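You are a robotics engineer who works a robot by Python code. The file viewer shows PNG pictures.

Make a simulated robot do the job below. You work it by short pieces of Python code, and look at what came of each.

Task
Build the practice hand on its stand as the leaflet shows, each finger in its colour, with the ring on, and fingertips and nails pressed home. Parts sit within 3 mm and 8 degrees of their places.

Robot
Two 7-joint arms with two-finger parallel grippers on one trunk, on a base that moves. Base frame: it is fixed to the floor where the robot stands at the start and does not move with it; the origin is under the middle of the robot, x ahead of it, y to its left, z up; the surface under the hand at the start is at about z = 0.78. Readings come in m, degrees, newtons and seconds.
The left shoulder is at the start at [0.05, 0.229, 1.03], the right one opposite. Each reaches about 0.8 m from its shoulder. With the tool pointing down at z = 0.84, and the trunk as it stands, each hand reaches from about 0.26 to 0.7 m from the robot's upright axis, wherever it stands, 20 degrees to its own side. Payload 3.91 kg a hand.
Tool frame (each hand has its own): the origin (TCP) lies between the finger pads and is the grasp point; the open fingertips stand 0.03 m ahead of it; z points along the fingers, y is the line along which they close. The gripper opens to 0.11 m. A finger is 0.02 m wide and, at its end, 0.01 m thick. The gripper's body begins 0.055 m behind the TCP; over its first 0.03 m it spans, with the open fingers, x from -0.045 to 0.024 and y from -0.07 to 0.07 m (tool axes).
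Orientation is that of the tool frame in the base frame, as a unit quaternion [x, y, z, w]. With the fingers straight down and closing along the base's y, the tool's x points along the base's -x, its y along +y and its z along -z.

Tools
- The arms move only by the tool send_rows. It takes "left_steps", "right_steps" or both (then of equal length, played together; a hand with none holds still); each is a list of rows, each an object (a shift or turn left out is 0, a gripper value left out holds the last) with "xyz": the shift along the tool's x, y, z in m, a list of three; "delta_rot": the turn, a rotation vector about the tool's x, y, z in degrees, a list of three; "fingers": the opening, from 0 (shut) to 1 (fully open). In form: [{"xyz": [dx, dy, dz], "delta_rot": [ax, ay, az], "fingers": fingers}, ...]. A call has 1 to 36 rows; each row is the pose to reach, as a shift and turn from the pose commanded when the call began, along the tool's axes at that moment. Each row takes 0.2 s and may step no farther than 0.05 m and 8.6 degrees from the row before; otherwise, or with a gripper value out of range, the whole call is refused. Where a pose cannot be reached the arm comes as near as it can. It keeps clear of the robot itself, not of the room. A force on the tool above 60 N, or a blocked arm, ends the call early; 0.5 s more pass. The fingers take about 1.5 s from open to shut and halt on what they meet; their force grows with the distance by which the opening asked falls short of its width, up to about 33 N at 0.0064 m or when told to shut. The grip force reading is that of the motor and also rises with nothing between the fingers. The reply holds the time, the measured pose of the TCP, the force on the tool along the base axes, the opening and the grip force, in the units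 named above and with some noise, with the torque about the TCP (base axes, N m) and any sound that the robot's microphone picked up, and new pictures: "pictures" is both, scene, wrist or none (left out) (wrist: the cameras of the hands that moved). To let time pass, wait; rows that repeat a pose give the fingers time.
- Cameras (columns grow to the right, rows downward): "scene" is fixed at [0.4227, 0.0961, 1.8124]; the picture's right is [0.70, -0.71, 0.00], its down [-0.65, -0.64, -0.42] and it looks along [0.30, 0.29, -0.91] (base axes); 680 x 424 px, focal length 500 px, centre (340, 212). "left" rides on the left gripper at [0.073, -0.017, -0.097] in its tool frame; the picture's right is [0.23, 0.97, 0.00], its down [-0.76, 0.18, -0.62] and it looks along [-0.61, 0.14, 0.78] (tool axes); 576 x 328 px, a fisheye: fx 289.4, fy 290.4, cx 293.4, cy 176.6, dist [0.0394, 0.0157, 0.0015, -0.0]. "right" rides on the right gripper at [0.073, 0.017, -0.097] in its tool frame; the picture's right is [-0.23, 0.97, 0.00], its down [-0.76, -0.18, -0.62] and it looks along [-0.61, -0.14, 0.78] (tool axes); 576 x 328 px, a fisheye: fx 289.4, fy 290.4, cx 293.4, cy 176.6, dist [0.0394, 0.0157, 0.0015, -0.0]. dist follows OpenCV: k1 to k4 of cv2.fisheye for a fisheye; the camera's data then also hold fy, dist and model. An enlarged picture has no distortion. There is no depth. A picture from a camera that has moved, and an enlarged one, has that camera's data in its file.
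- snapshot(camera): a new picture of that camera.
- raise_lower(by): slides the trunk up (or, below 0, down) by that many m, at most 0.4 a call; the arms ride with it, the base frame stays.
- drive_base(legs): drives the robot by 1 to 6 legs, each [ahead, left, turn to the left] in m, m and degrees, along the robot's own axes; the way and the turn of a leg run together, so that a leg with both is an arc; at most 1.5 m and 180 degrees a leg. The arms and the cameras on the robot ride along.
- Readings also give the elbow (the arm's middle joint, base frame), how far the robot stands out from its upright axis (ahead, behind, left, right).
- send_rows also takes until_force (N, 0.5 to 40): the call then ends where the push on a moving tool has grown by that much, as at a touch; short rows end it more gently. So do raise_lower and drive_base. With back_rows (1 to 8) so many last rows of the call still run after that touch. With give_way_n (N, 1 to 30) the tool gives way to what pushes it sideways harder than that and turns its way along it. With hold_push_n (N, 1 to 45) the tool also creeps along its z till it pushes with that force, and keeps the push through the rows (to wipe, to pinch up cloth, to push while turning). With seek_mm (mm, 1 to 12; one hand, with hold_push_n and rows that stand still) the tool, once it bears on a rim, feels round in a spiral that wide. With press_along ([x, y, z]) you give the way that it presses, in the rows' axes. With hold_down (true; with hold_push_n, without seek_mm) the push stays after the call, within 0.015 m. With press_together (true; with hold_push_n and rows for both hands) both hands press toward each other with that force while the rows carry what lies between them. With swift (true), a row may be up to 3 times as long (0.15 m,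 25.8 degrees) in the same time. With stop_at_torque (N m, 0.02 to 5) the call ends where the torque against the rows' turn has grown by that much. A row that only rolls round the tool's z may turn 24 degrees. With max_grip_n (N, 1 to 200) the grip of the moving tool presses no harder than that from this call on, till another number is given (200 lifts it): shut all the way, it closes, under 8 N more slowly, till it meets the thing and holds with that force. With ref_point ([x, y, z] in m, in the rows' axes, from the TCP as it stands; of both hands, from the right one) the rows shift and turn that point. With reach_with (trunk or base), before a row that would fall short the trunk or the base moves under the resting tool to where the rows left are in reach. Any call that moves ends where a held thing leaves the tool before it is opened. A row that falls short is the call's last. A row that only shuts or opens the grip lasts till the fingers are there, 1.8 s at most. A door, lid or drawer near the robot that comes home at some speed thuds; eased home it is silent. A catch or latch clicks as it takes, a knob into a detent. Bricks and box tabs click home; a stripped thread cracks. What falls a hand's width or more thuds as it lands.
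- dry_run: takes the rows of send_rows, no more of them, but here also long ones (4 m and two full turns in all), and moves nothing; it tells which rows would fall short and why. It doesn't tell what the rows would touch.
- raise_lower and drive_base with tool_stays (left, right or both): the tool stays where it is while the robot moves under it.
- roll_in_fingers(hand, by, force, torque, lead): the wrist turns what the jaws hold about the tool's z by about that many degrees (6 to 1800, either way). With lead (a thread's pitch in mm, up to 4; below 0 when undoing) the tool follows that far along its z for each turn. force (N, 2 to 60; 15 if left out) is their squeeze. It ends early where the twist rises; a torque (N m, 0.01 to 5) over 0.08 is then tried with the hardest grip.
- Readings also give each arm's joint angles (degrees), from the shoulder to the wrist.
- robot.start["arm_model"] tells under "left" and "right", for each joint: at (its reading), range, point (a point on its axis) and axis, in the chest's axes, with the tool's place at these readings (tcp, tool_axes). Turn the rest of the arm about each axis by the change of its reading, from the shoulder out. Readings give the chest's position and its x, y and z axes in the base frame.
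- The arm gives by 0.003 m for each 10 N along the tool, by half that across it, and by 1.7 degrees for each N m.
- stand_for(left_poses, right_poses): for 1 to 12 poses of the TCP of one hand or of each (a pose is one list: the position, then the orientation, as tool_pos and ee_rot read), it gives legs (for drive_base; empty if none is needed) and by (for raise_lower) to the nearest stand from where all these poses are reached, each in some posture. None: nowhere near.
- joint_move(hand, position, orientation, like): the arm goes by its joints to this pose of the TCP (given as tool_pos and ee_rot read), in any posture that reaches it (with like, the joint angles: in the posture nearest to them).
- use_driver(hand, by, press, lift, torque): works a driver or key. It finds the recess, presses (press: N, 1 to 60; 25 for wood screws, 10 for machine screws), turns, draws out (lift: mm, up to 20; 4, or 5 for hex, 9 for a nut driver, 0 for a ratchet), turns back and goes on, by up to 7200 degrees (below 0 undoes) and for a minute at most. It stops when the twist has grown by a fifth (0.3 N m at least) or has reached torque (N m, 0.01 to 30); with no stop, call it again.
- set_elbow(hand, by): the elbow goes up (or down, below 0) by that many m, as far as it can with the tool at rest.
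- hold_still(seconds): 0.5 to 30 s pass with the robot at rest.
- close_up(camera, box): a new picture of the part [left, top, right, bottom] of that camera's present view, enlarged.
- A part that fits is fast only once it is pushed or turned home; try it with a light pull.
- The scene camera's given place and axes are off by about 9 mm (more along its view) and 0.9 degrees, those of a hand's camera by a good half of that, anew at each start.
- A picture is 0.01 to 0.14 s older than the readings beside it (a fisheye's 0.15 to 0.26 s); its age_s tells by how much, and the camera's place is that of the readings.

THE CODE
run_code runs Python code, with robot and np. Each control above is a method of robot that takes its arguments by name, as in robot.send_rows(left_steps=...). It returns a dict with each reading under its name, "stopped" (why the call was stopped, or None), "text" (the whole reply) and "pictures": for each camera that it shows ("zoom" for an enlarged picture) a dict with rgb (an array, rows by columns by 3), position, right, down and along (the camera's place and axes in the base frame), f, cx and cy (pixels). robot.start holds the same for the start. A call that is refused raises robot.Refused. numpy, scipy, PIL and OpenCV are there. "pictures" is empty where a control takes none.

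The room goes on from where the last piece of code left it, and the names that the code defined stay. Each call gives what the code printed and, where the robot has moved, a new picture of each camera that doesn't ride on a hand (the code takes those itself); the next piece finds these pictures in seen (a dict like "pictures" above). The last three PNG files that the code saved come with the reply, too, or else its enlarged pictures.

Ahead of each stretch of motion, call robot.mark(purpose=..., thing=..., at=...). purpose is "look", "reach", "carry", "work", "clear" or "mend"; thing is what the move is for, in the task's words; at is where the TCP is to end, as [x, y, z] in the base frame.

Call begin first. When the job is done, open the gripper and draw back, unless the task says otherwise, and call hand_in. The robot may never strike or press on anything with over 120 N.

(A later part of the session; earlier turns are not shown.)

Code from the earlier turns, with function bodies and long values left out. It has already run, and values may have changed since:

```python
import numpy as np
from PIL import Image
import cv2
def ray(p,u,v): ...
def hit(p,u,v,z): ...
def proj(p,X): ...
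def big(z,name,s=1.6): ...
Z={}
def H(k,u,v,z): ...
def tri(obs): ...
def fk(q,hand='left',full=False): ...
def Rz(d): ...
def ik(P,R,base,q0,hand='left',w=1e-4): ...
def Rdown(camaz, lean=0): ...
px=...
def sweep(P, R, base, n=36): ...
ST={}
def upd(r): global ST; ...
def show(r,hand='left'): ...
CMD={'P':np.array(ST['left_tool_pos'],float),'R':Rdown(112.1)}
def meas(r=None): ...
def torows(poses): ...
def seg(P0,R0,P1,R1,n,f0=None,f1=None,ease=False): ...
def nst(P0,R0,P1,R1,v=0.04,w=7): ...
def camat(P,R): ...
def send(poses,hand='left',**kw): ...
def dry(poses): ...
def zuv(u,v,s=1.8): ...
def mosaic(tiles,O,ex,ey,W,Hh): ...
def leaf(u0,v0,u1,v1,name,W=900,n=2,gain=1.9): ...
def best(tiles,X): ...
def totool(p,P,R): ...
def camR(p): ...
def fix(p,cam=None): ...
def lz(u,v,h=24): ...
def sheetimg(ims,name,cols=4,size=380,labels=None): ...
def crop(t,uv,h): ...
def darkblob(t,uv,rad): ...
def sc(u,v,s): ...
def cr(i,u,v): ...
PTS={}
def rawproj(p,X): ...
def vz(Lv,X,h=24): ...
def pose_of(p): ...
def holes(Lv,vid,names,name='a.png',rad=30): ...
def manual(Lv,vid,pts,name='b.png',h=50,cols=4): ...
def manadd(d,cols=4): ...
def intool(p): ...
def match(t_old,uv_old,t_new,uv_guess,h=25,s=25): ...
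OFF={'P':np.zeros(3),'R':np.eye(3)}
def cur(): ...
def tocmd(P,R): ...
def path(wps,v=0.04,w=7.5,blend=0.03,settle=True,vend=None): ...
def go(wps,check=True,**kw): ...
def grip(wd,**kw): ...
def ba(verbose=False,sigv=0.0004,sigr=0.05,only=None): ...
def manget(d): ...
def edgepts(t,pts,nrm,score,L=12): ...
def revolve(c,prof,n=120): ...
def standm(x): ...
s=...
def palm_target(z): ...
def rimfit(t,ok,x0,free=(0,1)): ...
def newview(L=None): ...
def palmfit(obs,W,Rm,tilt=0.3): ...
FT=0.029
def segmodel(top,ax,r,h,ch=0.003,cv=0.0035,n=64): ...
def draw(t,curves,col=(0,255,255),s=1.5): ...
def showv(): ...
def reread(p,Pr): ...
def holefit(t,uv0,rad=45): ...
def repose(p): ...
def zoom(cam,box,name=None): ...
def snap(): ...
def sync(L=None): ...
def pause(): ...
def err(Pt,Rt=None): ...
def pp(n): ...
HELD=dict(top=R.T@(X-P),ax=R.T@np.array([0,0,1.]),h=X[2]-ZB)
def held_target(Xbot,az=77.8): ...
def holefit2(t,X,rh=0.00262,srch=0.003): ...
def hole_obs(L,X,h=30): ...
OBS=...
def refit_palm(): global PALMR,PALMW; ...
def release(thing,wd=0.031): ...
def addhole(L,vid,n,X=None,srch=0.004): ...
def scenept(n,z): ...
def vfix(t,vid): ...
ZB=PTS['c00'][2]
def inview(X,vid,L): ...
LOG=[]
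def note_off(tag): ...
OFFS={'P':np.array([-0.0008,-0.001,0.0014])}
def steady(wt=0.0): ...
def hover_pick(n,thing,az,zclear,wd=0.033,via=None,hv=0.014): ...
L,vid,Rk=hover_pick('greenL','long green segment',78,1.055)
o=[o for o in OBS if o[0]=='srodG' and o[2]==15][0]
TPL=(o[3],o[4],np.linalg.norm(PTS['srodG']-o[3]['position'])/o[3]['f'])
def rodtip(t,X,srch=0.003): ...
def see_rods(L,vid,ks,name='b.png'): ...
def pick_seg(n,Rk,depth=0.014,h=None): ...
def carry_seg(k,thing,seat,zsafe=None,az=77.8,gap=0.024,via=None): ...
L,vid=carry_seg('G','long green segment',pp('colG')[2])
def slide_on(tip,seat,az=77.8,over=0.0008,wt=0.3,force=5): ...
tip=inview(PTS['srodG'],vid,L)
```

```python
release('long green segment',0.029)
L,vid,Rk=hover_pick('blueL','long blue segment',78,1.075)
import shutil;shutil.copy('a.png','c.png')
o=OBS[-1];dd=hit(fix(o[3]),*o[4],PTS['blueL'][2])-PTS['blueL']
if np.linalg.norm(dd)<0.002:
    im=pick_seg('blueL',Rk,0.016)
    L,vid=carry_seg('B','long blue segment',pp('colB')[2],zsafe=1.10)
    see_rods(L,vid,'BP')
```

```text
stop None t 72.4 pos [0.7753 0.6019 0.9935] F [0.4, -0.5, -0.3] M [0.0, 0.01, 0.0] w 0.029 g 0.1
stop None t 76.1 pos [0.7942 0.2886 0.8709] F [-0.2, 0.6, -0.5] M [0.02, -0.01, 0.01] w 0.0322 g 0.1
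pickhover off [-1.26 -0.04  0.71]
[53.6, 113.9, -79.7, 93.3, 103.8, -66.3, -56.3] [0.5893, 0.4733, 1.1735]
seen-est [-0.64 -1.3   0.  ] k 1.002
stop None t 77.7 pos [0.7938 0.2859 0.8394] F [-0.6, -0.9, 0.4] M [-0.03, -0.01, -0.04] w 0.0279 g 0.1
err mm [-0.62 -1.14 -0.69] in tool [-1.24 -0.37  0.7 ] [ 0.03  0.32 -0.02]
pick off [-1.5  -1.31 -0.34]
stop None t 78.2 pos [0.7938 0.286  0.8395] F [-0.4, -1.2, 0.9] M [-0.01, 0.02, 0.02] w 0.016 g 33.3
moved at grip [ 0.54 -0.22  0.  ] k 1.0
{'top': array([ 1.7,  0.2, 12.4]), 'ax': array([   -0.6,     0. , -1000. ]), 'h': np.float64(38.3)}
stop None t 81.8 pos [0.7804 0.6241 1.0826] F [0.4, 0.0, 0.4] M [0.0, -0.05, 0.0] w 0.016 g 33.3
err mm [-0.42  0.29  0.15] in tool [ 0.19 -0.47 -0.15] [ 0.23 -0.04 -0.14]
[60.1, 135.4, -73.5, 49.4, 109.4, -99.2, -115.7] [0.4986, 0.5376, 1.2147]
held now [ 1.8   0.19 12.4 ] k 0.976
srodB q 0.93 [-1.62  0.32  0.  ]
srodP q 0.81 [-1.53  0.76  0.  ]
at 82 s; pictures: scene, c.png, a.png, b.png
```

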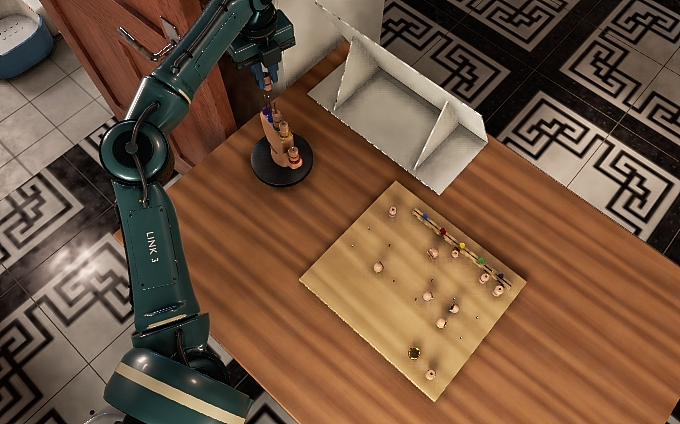

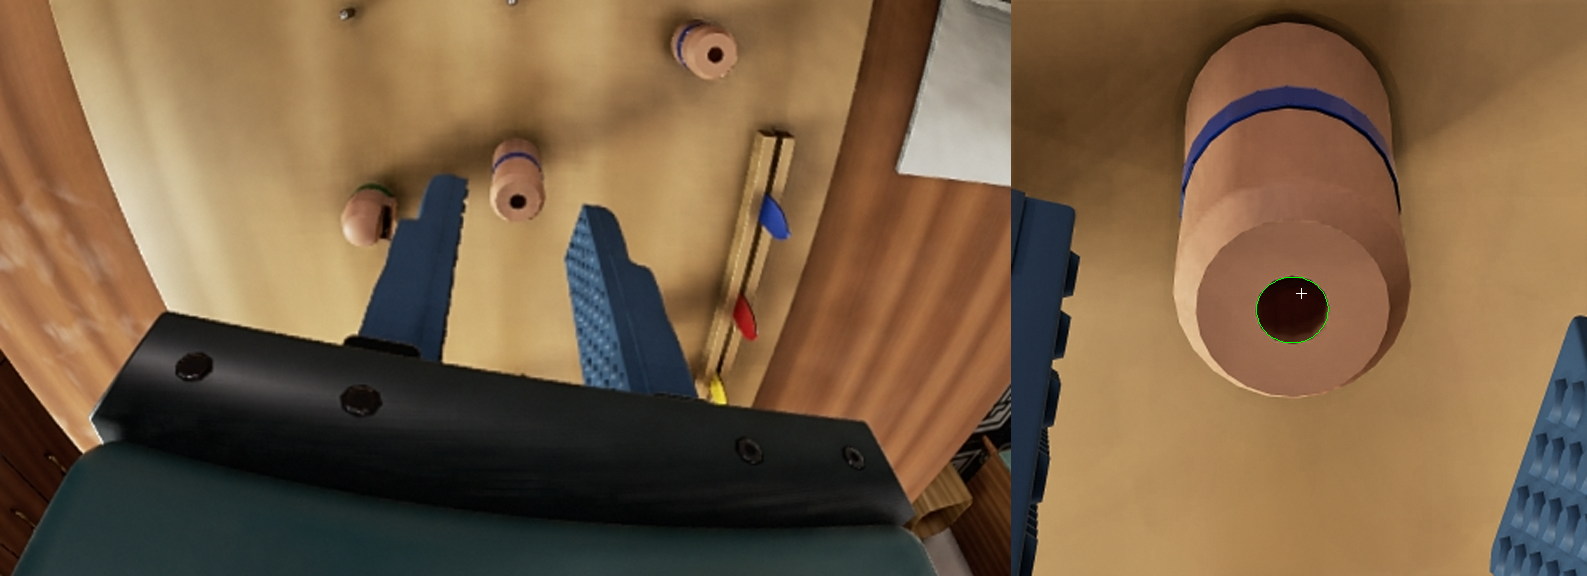

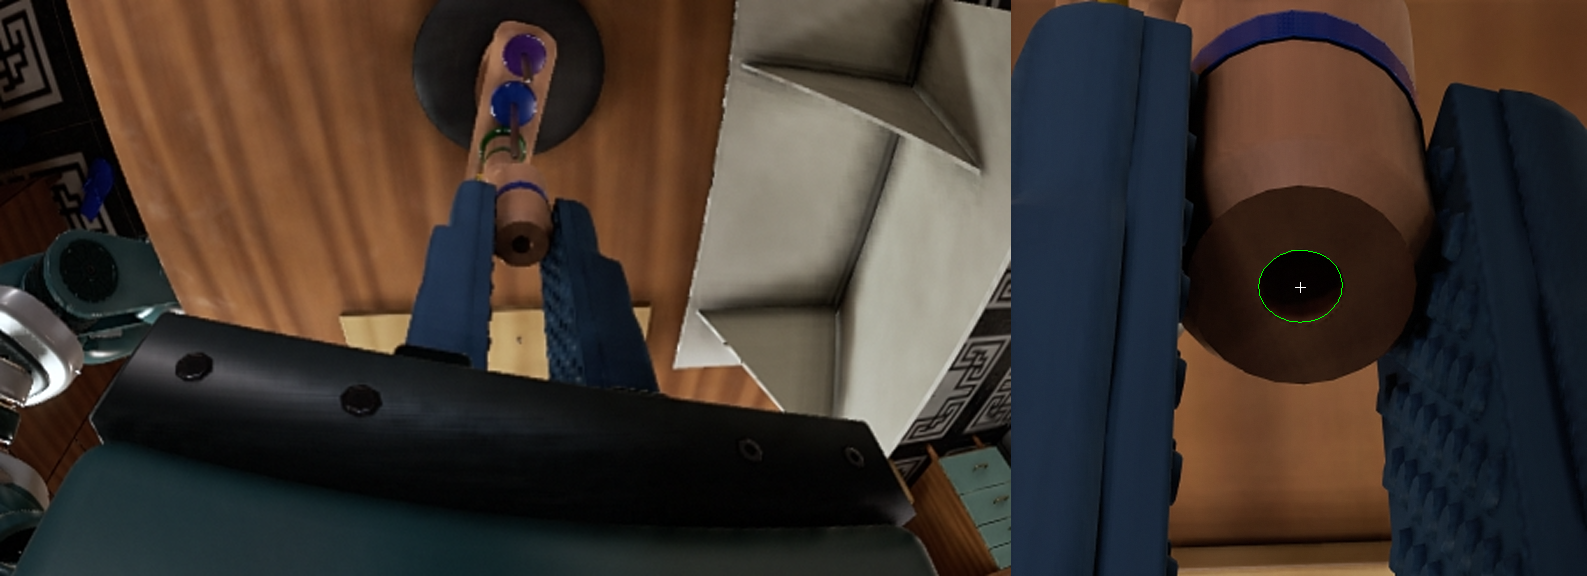

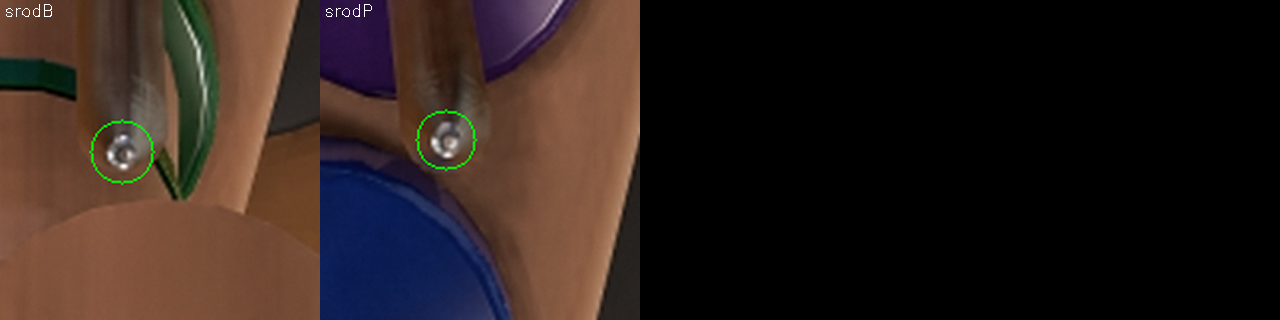

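```python
ob=[o for o in OBS if o[2]==vid and o[0] in('srodB','srodP')];OBS[:]=[o for o in OBS if not(o[2]==vid and o[0][:4]=='srod')]
def scene_shift():
    s=zoom('scene',[220,85,333,165]);out={}
    for o in OBS:
        if o[1]=='scene' and o[0] in('srodR','srodY','srodG','scolP'):
            g_=np.array([(o[4][0]-o[3]['cx'])/o[3]['f']*s['f']+s['cx'],(o[4][1]-o[3]['cy'])/o[3]['f']*s['f']+s['cy']])
            k=s['f']/o[3]['f'];old={'rgb':cv2.resize(o[3]['rgb'],None,fx=k,fy=k,interpolation=cv2.INTER_CUBIC)}
            uv,q=match(old,(o[4]+.5)*k-.5,s,g_,h=6,s=10);X=PTS[o[0]]
            print(o[0],round(q,2),((hit(fix(s),*uv,X[2])-hit(fix(o[3]),*o[4],X[2]))*1000).round(2))
    return s
s=scene_shift();big(s,'a.png',1.6)
tip=hit(fix(ob[0][3]),*ob[0][4],PTS['srodB'][2]);print(tip)
```

```text
srodG 0.87 [ 0.02 -0.01  0.  ]
srodY 0.62 [-0.03 -0.16  0.  ]
Traceback (most recent call last):
  File "code59", line 11, in <module>
    s=scene_shift();big(s,'a.png',1.6)
  File "code59", line 8, in scene_shift
    uv,q=match(old,(o[4]+.5)*k-.5,s,g_,h=6,s=10);X=PTS[o[0]]
                                                   ~~~^^^^^^
KeyError: 'scolP'
at 82 s; pictures: 428_zoom.png
```

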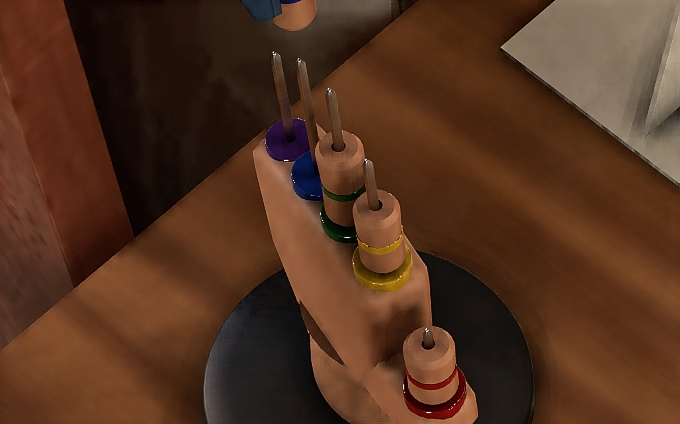

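```python
PTS['scolP']=pp('colP')
tip=hit(fix(ob[0][3]),*ob[0][4],PTS['srodB'][2]);print(tip)
r,e=slide_on(tip,PTS['scolB'][2]-0.0005,wt=0.6)
```

```text
[0.7799 0.6256 1.0076]
hover off [-0.92 -0.01  0.15]
stop None t 83.6 pos [0.7811 0.6235 1.0602] F [-0.1, -0.1, -0.4] M [0.01, 0.0, 0.02] w 0.016 g 32.7
err mm [ 1.89 -0.39 -1.11] in tool [0.01 1.93 1.12] [ 0.23 -0.04  0.02]
tip off [ 1.14 -0.52 -1.02]
stop None t 84.4 pos [0.779  0.6232 1.0607] F [0.2, 0.0, -0.1] M [0.0, 0.03, 0.02] w 0.016 g 33.0
err mm [-0.21 -0.69 -0.61] in tool [-0.72 -0.07  0.62] [-0.66 -0.03  0.34]
stop stopped in row 16 (left hand): the force on the tool changed by as much as was asked; the commanded pose now lies on the row's line, as far along as the tool got t 88.2 pos [0.7809 0.6247 0.9974] F [3.2, -0.3, -1.6] M [-0.04, -0.04, -0.02] w 0.0153 g 33.1
err mm [1.69 0.81 9.49] in tool [ 1.14  1.49 -9.49] [ 0.    0.06 -0.14]
seat off [0. 0. 0.]
at 88 s; pictures: scene, c.png
```

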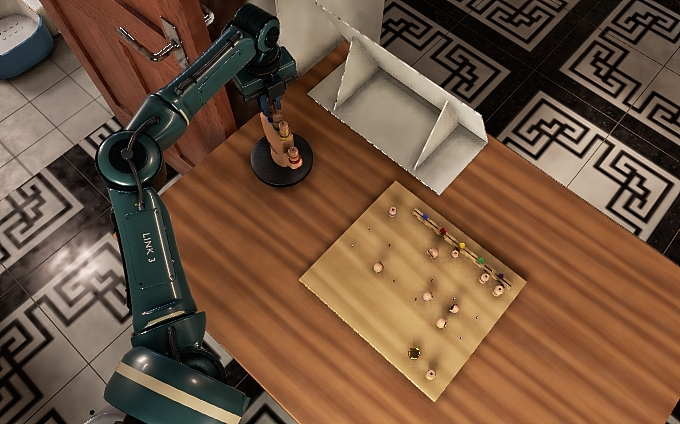

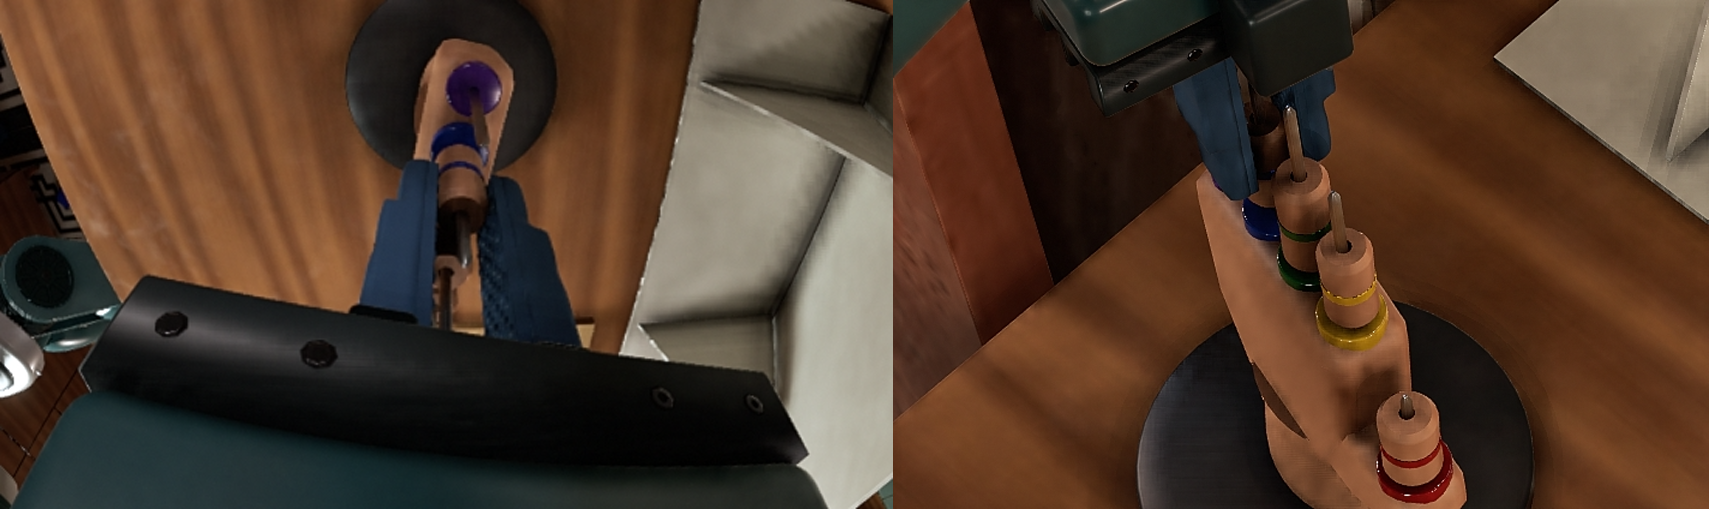

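```python
P1,R1=held_target(tip);Pc,Rc=tocmd(P1,R1);CMD['P']=np.r_[Pc[:2],meas()[0][2]];CMD['R']=Rc;print(CMD['P'])
def send(poses,hand='left',**kw):
    rows=torows(poses)
    r=upd(robot.send_rows(left_steps=rows,**kw))
    if r['stopped'] is None and not kw.get('hold_push_n') and not kw.get('give_way_n'):
        CMD['P']=poses[-1][0].copy();CMD['R']=poses[-1][1].copy()
    else:
        Pm=meas(r)[0]-OFFS['P'];pts=[CMD['P']]+[p[0] for p in poses];Rs=[CMD['R']]+[p[1] for p in poses];bs=None
        for i in range(len(pts)-1):
            d=pts[i+1]-pts[i];s=np.clip((Pm-pts[i])@d/max(d@d,1e-12),0,1);q=pts[i]+s*d;e=np.linalg.norm(q-Pm)
            if bs is None or e<bs[0]: bs=(e,q,Rs[i+1])
        CMD['P'],CMD['R']=bs[1].copy(),bs[2].copy()
    return r
OFFS['P']=np.array([-0.0002,-0.0005,0.0]);steady()
seat=PTS['scolB'][2]-0.0005;P2,R2=held_target(np.r_[PTS['srodB'][:2],seat-0.0008])
r=go([(np.r_[P2[:2],cur()[0][2]-0.003],R2,None,0.003),(P2,R2,None,0.004)],until_force=6,settle=False,blend=0.001);err(P2+[0,0,0.0008],R2);note_off('seat')
```

```text
[0.7788 0.6249 0.9974]
stop None t 89.6 pos [0.7807 0.6237 0.9879] F [0.2, 0.5, 0.8] M [-0.01, 0.03, 0.03] w 0.0153 g 32.9
err mm [-0.13  0.13 -0.01] in tool [ 0.1  -0.15  0.01] [ 0.23 -0.04 -0.14]
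seat off [-0.33 -0.37  0.79]
at 90 s; pictures: scene
```

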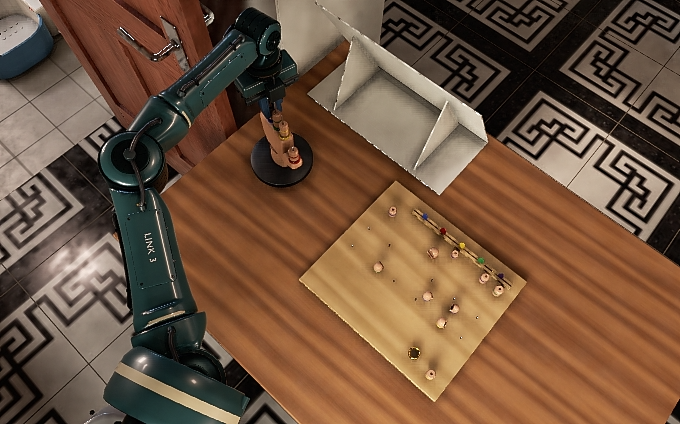

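```python
release('long blue segment',0.028)
L,vid,Rk=hover_pick('purpleL','long purple segment',92,1.075,wd=0.028)
Image.fromarray(addhole(L,vid,'greenS',scenept('greenS',0.815))).save('b.png')
tn=vz(L,np.array([0.904,0.125,0.805]),40);big(tn,'c.png',1.5)
```

```text
stop None t 90.6 pos [0.7807 0.6236 0.9879] F [-1.0, -0.1, -0.4] M [-0.01, 0.0, 0.03] w 0.0285 g 0.2
stop None t 95.3 pos [0.8749 0.0955 0.8596] F [-0.6, 0.5, 0.9] M [0.0, 0.0, -0.01] w 0.0285 g 0.0
pickhover off [-2.08 -1.77 -0.86]
[53.1, 70.6, -44.7, 54.0, 74.9, -91.4, -41.5] [0.6542, 0.2989, 1.0496]
seen-est [-0.11  0.1   0.  ] k 0.989
greenS k 0.995 [-0.3 -0.3  0. ]
at 96 s; pictures: scene, a.png, b.png, c.png
```

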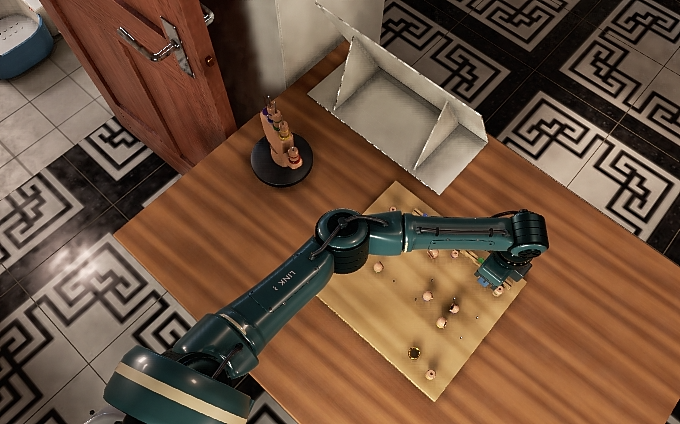

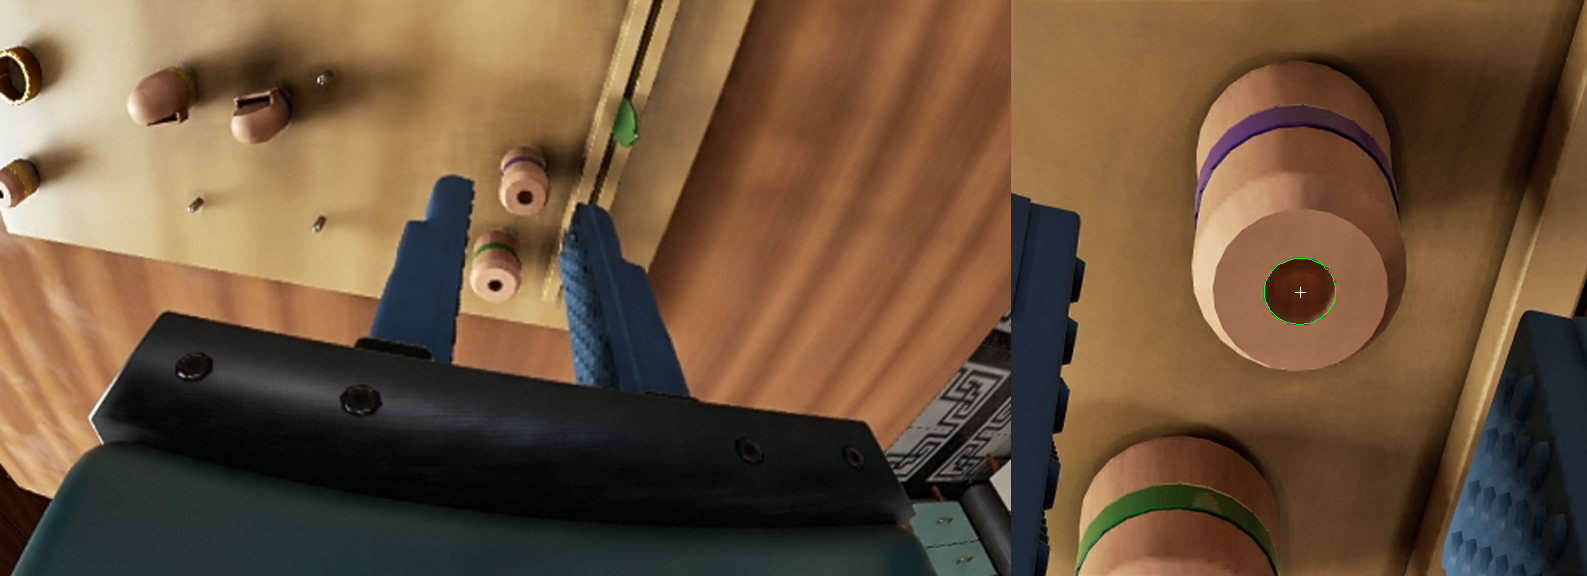

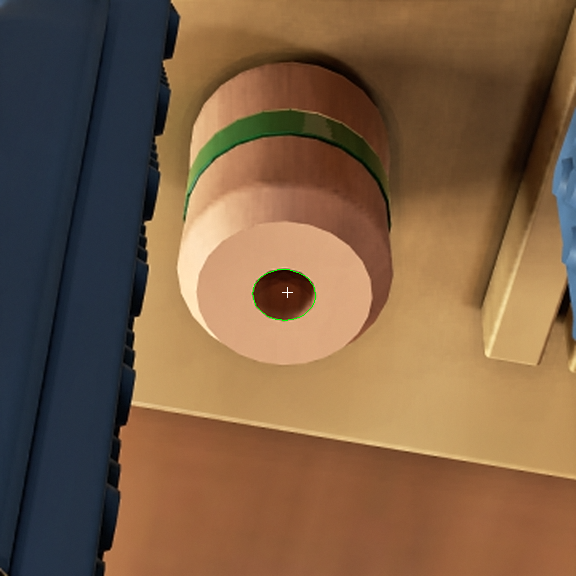

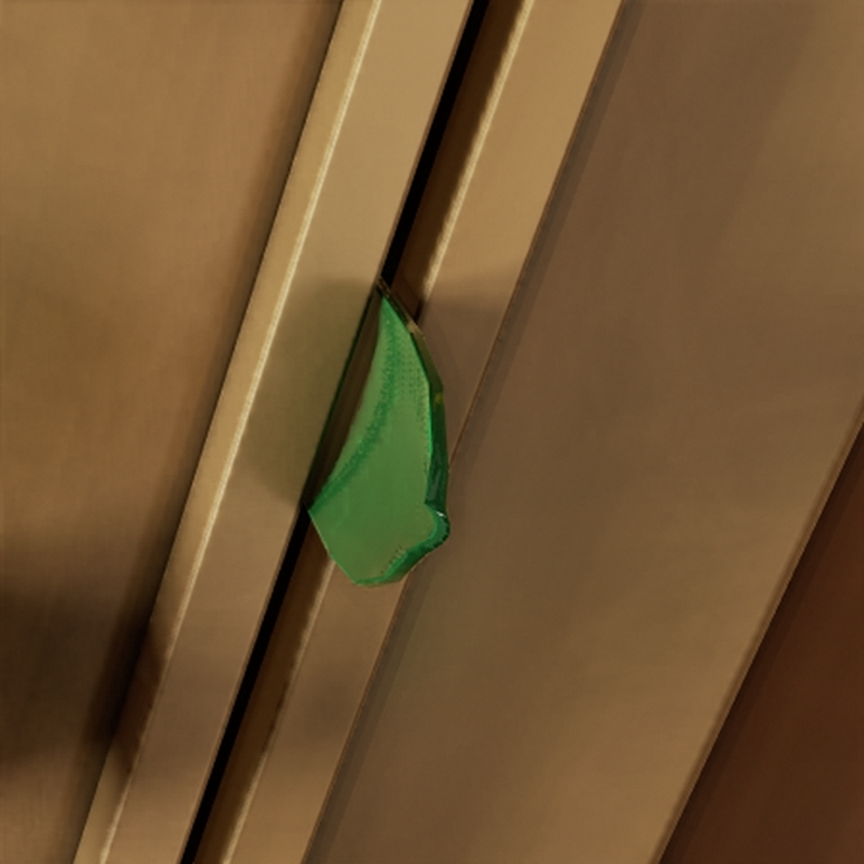

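```python
NV={'G20':tn}
im=pick_seg('purpleL',Rk,0.013)
L,vid=carry_seg('P','long purple segment',pp('colP')[2],zsafe=1.085)
n0=len(OBS);see_rods(L,vid,'P');ob=OBS[n0:];del OBS[n0:]
```

```text
stop None t 96.9 pos [0.8775 0.0967 0.8351] F [0.5, 0.3, -0.5] M [-0.04, 0.02, -0.03] w 0.0285 g 0.2
err mm [ 0.73 -0.37  1.44] in tool [-0.4   0.72 -1.43] [-0.24 -0.25 -0.06]
pick off [-0.41 -1.5   1.  ]
stop None t 97.7 pos [0.8776 0.0968 0.8352] F [0.4, -0.3, -0.4] M [0.03, 0.01, -0.01] w 0.0141 g 33.2
moved at grip [ 3.37  1.33 -0.01] k 0.944
{'top': array([ 3.7,  0.4, 17.5]), 'ax': array([   -4.3,     0. , -1000. ]), 'h': np.float64(28.9)}
stop None t 102.4 pos [0.7836 0.6463 1.0566] F [-0.6, 0.4, 0.1] M [0.01, 0.0, 0.04] w 0.0141 g 33.0
err mm [-1.64  0.54  1.06] in tool [ 0.17 -1.72 -1.07] [0.14 0.11 0.02]
[64.2, 132.5, -76.5, 43.6, 106.3, -98.3, -119.8] [0.5081, 0.5373, 1.1953]
held now [-0.37  0.36 17.53] k 0.97
srodP q 0.83 [-2.29  0.26  0.  ]
at 103 s; pictures: scene, a.png, b.png
```

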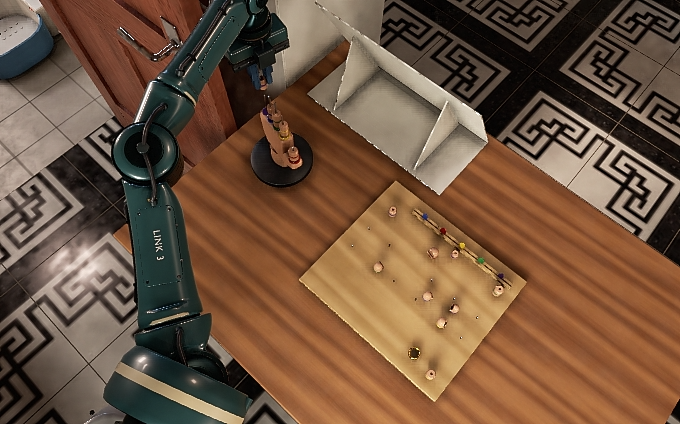

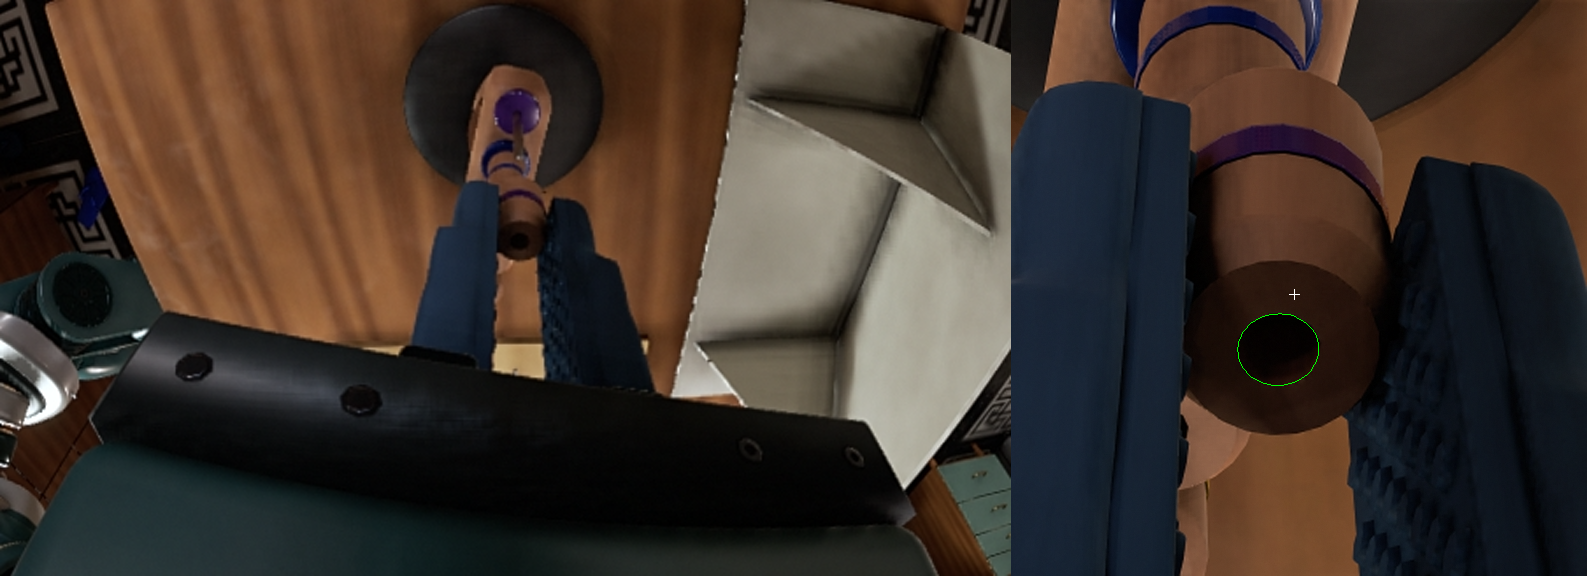

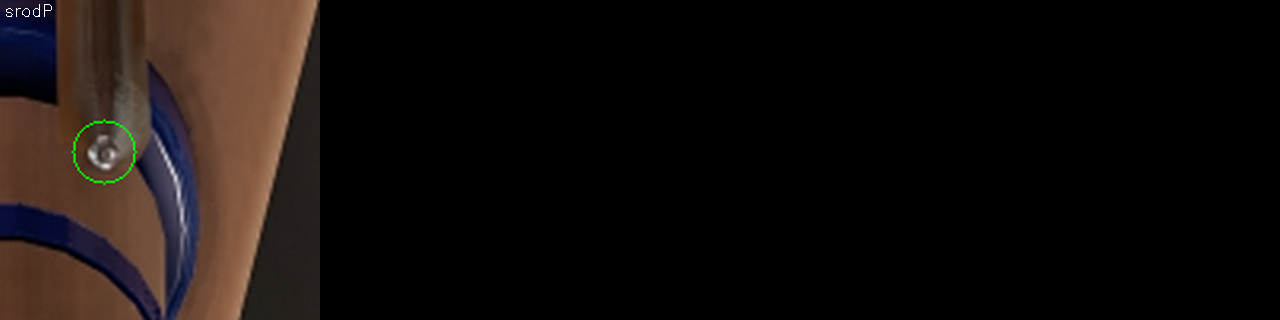

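```python
def trueoff(ob):
    d=np.mean([hit(fix(o[3]),*o[4],PTS[o[0]][2])-PTS[o[0]] for o in ob],0)
    tc=meas()[0]-d-CMD['P'];print('true-CMD',(tc*1000).round(2),'read-CMD',((meas()[0]-CMD['P'])*1000).round(2));LOG.append(('true',CMD['P'].copy(),tc));return tc
def slide_on(k,seat,tc,az=77.8,over=0.0008,force=6):
    HELD['top']=HELD.pop('top_new',HELD['top']);tip=PTS['srod'+k];steady()
    P1,R1=held_target(tip+[0,0,0.003],az);P2,_=held_target(np.r_[tip[:2],seat-over],az)
    d=np.r_[(0.5*tc+0.5*np.array([0.0007,-0.0006,0])-OFFS['P'])[:2],0]
    go([(P1-d+[0,0,0.010],R1,None,0.01),(P1-d,R1,None,0.005)],blend=0.003,settle=False);e=err(P1,R1);note_off('tip')
    if np.hypot(e[0],e[1])>2.2: print('CHECK');return None,e
    dz=P1[2]-P2[2]
    r=go([(P1-d-[0,0,0.007],R1,None,0.0035),(P1-[0,0,min(0.02,dz*0.6)],R1,None,0.005),(P2,R1,None,0.005)],until_force=force,settle=False,blend=0.001);e=err(P2+[0,0,over],R1);note_off('seat')
    L=snap();sS=zoom('scene',[220,85,333,165])
    Image.fromarray(np.hstack([cv2.resize(L['rgb'],(893,509),interpolation=cv2.INTER_CUBIC),cv2.resize(sS['rgb'],(816,509),interpolation=cv2.INTER_CUBIC)])).save('c.png')
    return r,e
P,R=meas();top=P+R@HELD['top_new'];tg=vz(L,top-[0,0,0.012],36);Image.fromarray(draw(tg,segmodel(top,R@HELD['ax'],0.0081,HELD['h'],0.0017))).save('a.png')
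tc=trueoff(ob)
r,e=slide_on('P',pp('colP')[2]+0.0003,tc)
```

```text
true-CMD [ 0.45 -0.23  1.06] read-CMD [-1.84  0.04  1.06]
stop None t 104.3 pos [0.786  0.6495 1.0338] F [0.0, -0.8, -0.6] M [-0.01, -0.01, -0.03] w 0.0141 g 33.0
err mm [-0.07  0.55 -1.15] in tool [ 0.52 -0.18  1.15] [0.14 0.11 0.02]
tip off [ 0.51  0.13 -1.15]
stop None t 107.4 pos [0.7858 0.6484 0.9771] F [-0.2, -0.3, 0.5] M [-0.02, -0.03, 0.02] w 0.0141 g 33.0
err mm [-0.27 -0.55 -0.43] in tool [-0.6  -0.15  0.43] [0.14 0.11 0.02]
seat off [-0.47 -1.05  0.37]
at 107 s; pictures: scene, a.png, c.png
```

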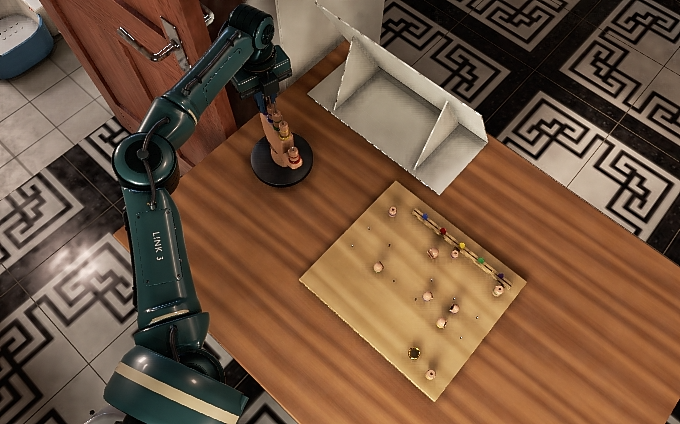

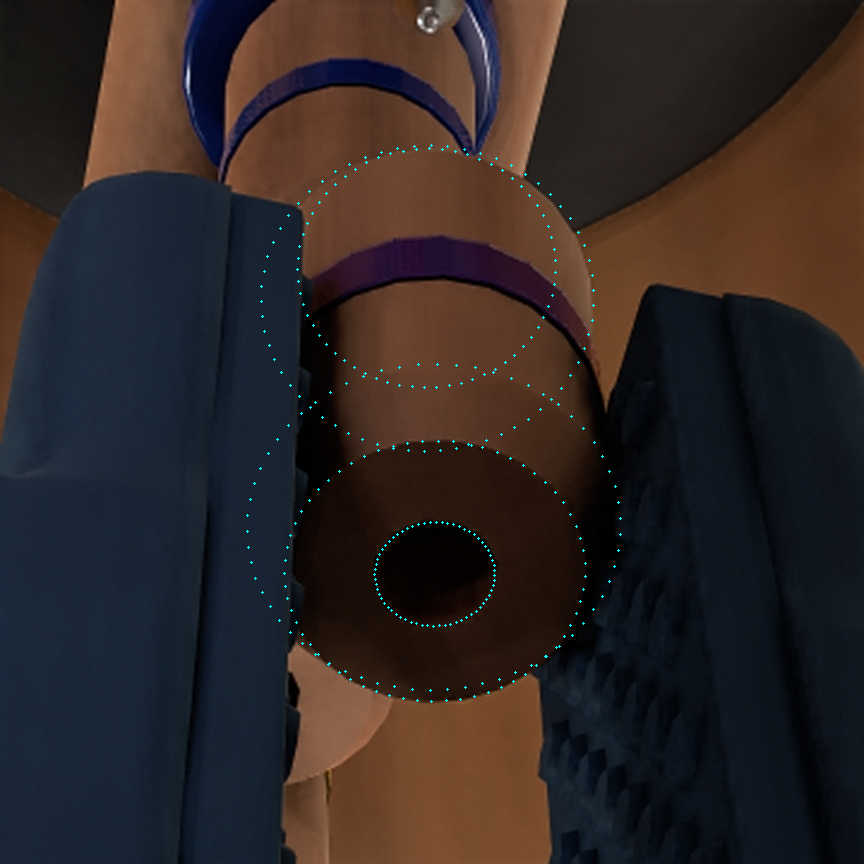

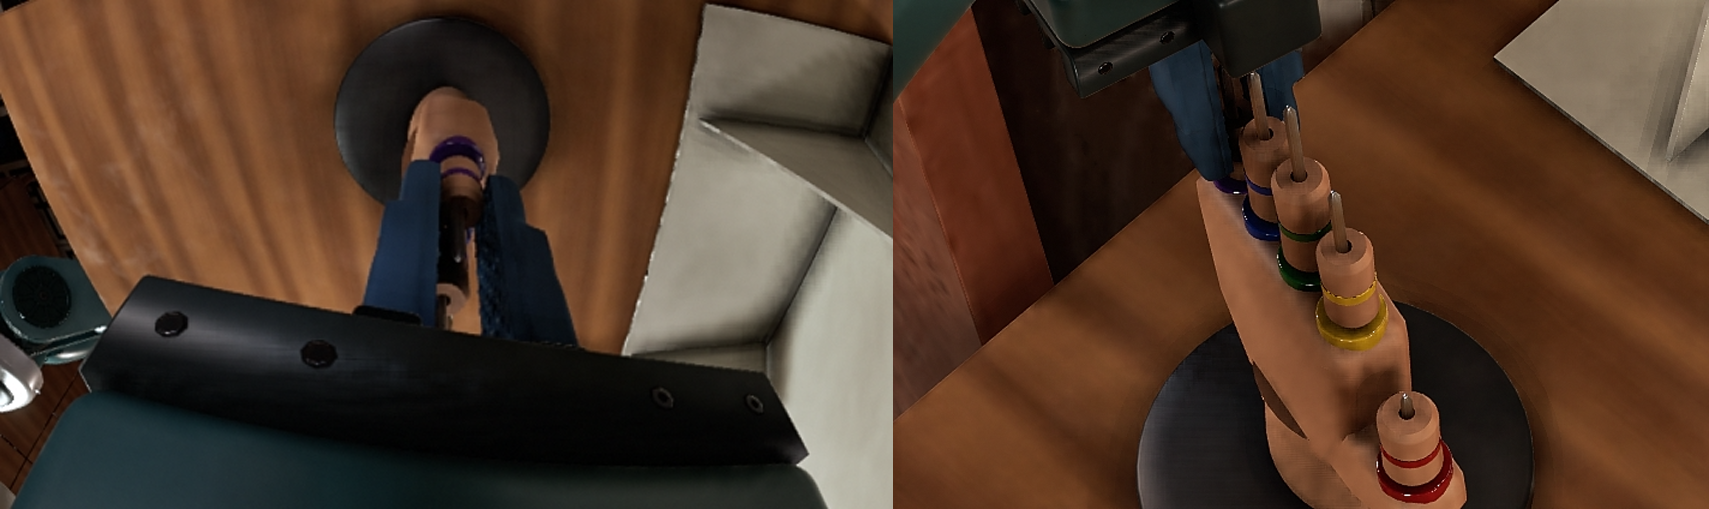

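```python
PTS['yellowS']=scenept('yellowS',0.808);PTS['greenS']=scenept('greenS',0.815)
release('long purple segment',0.027)
L,vid,Rk=hover_pick('yellowS','short yellow segment',78,1.08,wd=0.032,hv=0.016)
Xr=hit(fix(Z['c']),*sc(427,273,1.6),0.797);tr_=vz(L,Xr,50);big(tr_,'b.png',1.5);print(Xr)
```

```text
stop None t 108.0 pos [0.7854 0.6487 0.9771] F [-0.2, -0.9, -0.6] M [0.0, 0.06, 0.0] w 0.0269 g 0.0
stop None t 113.2 pos [0.652  0.0537 0.8531] F [0.1, -0.4, 0.4] M [0.03, -0.04, 0.0] w 0.0318 g 0.0
pickhover off [-1.13  1.3   0.5 ]
[43.5, 81.5, -51.4, 109.3, 81.5, -84.7, -8.1] [0.6512, 0.3518, 1.0728]
seen-est [0.5  0.27 0.  ] k 1.01
[0.6612 0.1004 0.797 ]
at 114 s; pictures: scene, a.png, b.png
```

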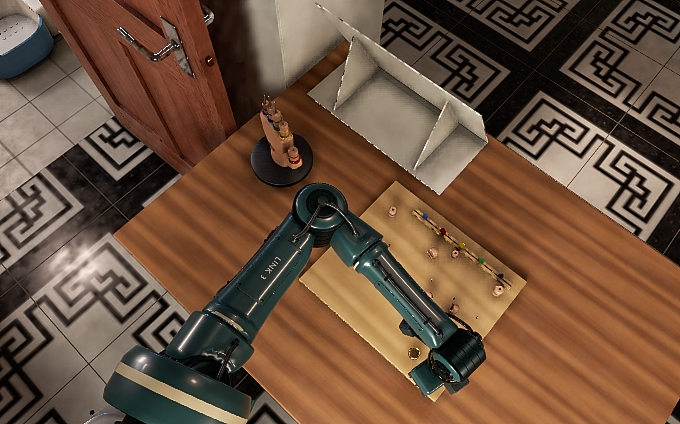

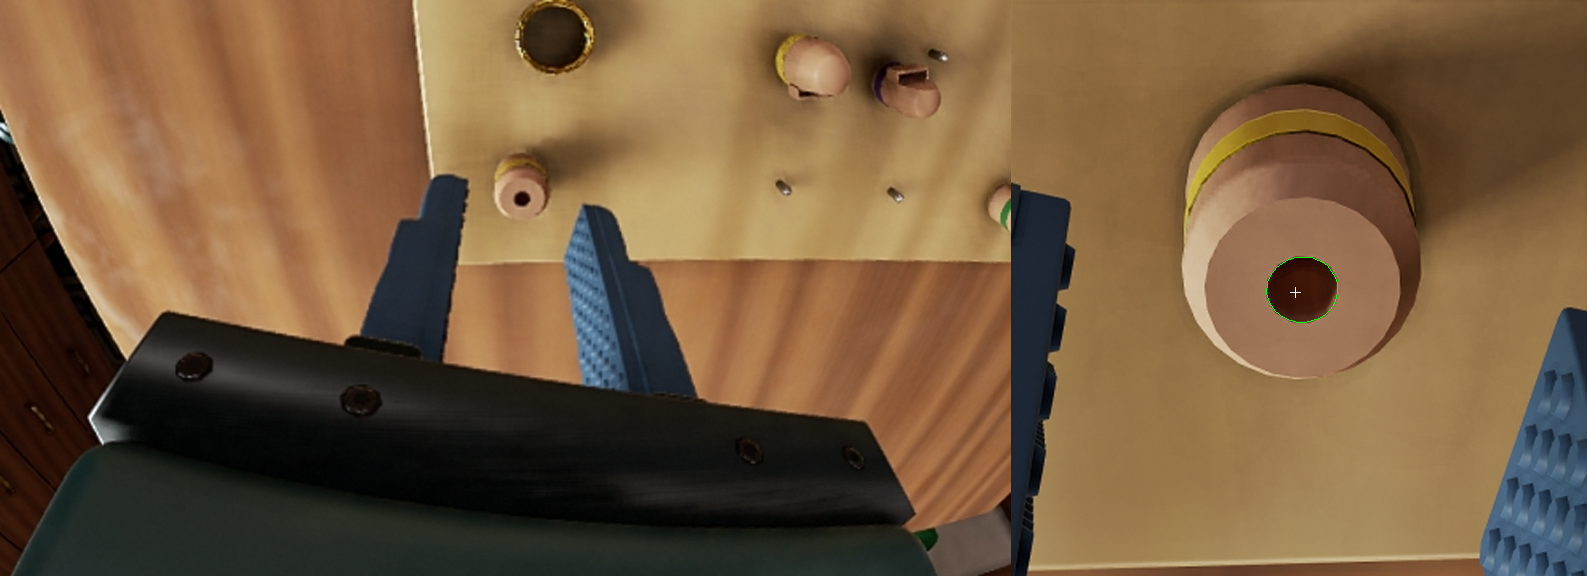

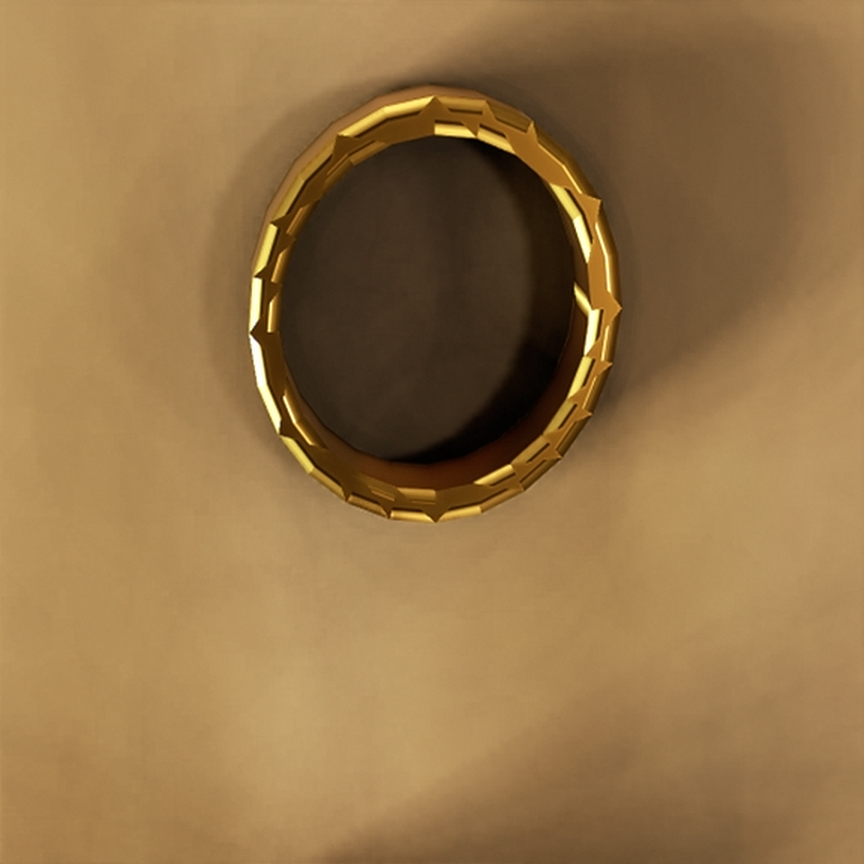

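```python
TIP0={n:hit(fix(Z[px[n][0]]),*sc(*px[n][1:],1.6),0.805) for n in px if n.startswith('tip')};print(TIP0)
TV={n:[] for n in TIP0};TV['ring']=[tr_]
for n in ['tipY','tipP']: TV[n].append(vz(L,TIP0[n],34))
def pick_seg(n,Rk,depth=0.014,h=None,wd=0.028):
    o=[o for o in OBS if o[0]==n and o[1]=='left'][-1];X=hit(fix(o[3]),*o[4],PTS[n][2])
    Pk=np.r_[X[:2],X[2]-depth+FT];steady(0.4)
    go([(Pk+[0,0,min(depth,0.012)],Rk,wd+0.002,0.012),(Pk,Rk,wd,0.010)],blend=0.004,settle=False);e=err(Pk,Rk);note_off('pick')
    if abs((Rk.T@e)[1])>1.8 or abs((Rk.T@e)[0])>3.5:
        steady(0.7);go([(Pk-[0,0,0.0005],Rk,None,0.004)],settle=False);e=err(Pk,Rk)
    grip(0.0);sync();P,R=meas();L=snap()
    Xp=X-R[:,1]*((X-P)@R[:,1]-0.0003)
    t=vz(L,Xp,30);uv,k,im=holefit2(t,Xp,srch=0.002);Xg=hit(fix(t),*uv,X[2]);print('moved at grip',(R.T@(Xg-X)*1000).round(2),'k',round(k,3))
    HELD.update(top=R.T@(Xg-P),ax=R.T@np.array([0,0,1.]),h=h or X[2]-ZB);HELD['ax'][1]=0;print({k_:np.round(v*1000,1) for k_,v in HELD.items()})
    return im
SEAT={'Y':0.9375+0.036,'G':0.9391+0.0424,'B':0.9372+0.0383,'P':0.931+0.029}
im=pick_seg('yellowS',Rk,0.011)
L,vid=carry_seg('Y','short yellow segment',SEAT['Y'])
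n0=len(OBS);see_rods(L,vid,'YGB');ob=OBS[n0:];del OBS[n0:];tc=trueoff(ob)
```

```text
{'tipB': array([0.7648, 0.1575, 0.805 ]), 'tipP': array([0.7844, 0.0998, 0.805 ]), 'tipY': array([0.7432, 0.1019, 0.805 ]), 'tipR': array([0.8479, 0.2086, 0.805 ]), 'tipG': array([0.7384, 0.2703, 0.805 ])}
stop None t 114.7 pos [0.6508 0.0524 0.8247] F [-0.1, 1.0, 0.3] M [-0.03, 0.03, -0.01] w 0.0283 g 0.0
err mm [-2.43  0.24 -1.3 ] in tool [-0.28 -2.43  1.3 ] [ 0.23 -0.11  0.07]
pick off [-3.01  0.46 -1.1 ]
stop None t 115.3 pos [0.6527 0.052  0.8259] F [-0.8, -0.7, 0.5] M [-0.02, 0.04, -0.04] w 0.0283 g 0.0
err mm [-0.53 -0.16 -0.1 ] in tool [-0.27 -0.49  0.1 ] [ 0.07 -0.09  0.07]
stop None t 116.1 pos [0.6528 0.0519 0.826 ] F [-0.3, 0.2, -0.2] M [0.01, 0.01, -0.02] w 0.016 g 32.9
moved at grip [-1.01 -0.05 -0.  ] k 0.994
{'top': array([-0.7,  0.3, 18. ]), 'ax': array([    1.6,     0. , -1000. ]), 'h': np.float64(19.2)}
stop None t 120.4 pos [0.772  0.5799 1.0638] F [-0.8, 0.1, 0.7] M [0.04, 0.02, 0.03] w 0.0156 g 32.6
err mm [1.07 0.66 1.09] in tool [ 0.87  0.91 -1.08] [0.04 0.07 0.27]
[64.2, 139.5, -73.4, 66.0, 108.0, -96.9, -103.6] [0.4773, 0.5513, 1.2119]
held now [-0.42  0.27 18.  ] k 0.956
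srodY q 0.92 [-0.91  0.8   0.  ]
srodG q 0.96 [-1.07  0.71  0.  ]
srodB q 0.91 [-1.12  0.78  0.  ]
true-CMD [ 1.9  -0.6   1.09] read-CMD [0.87 0.16 1.09]
at 121 s; pictures: scene, a.png, b.png
```

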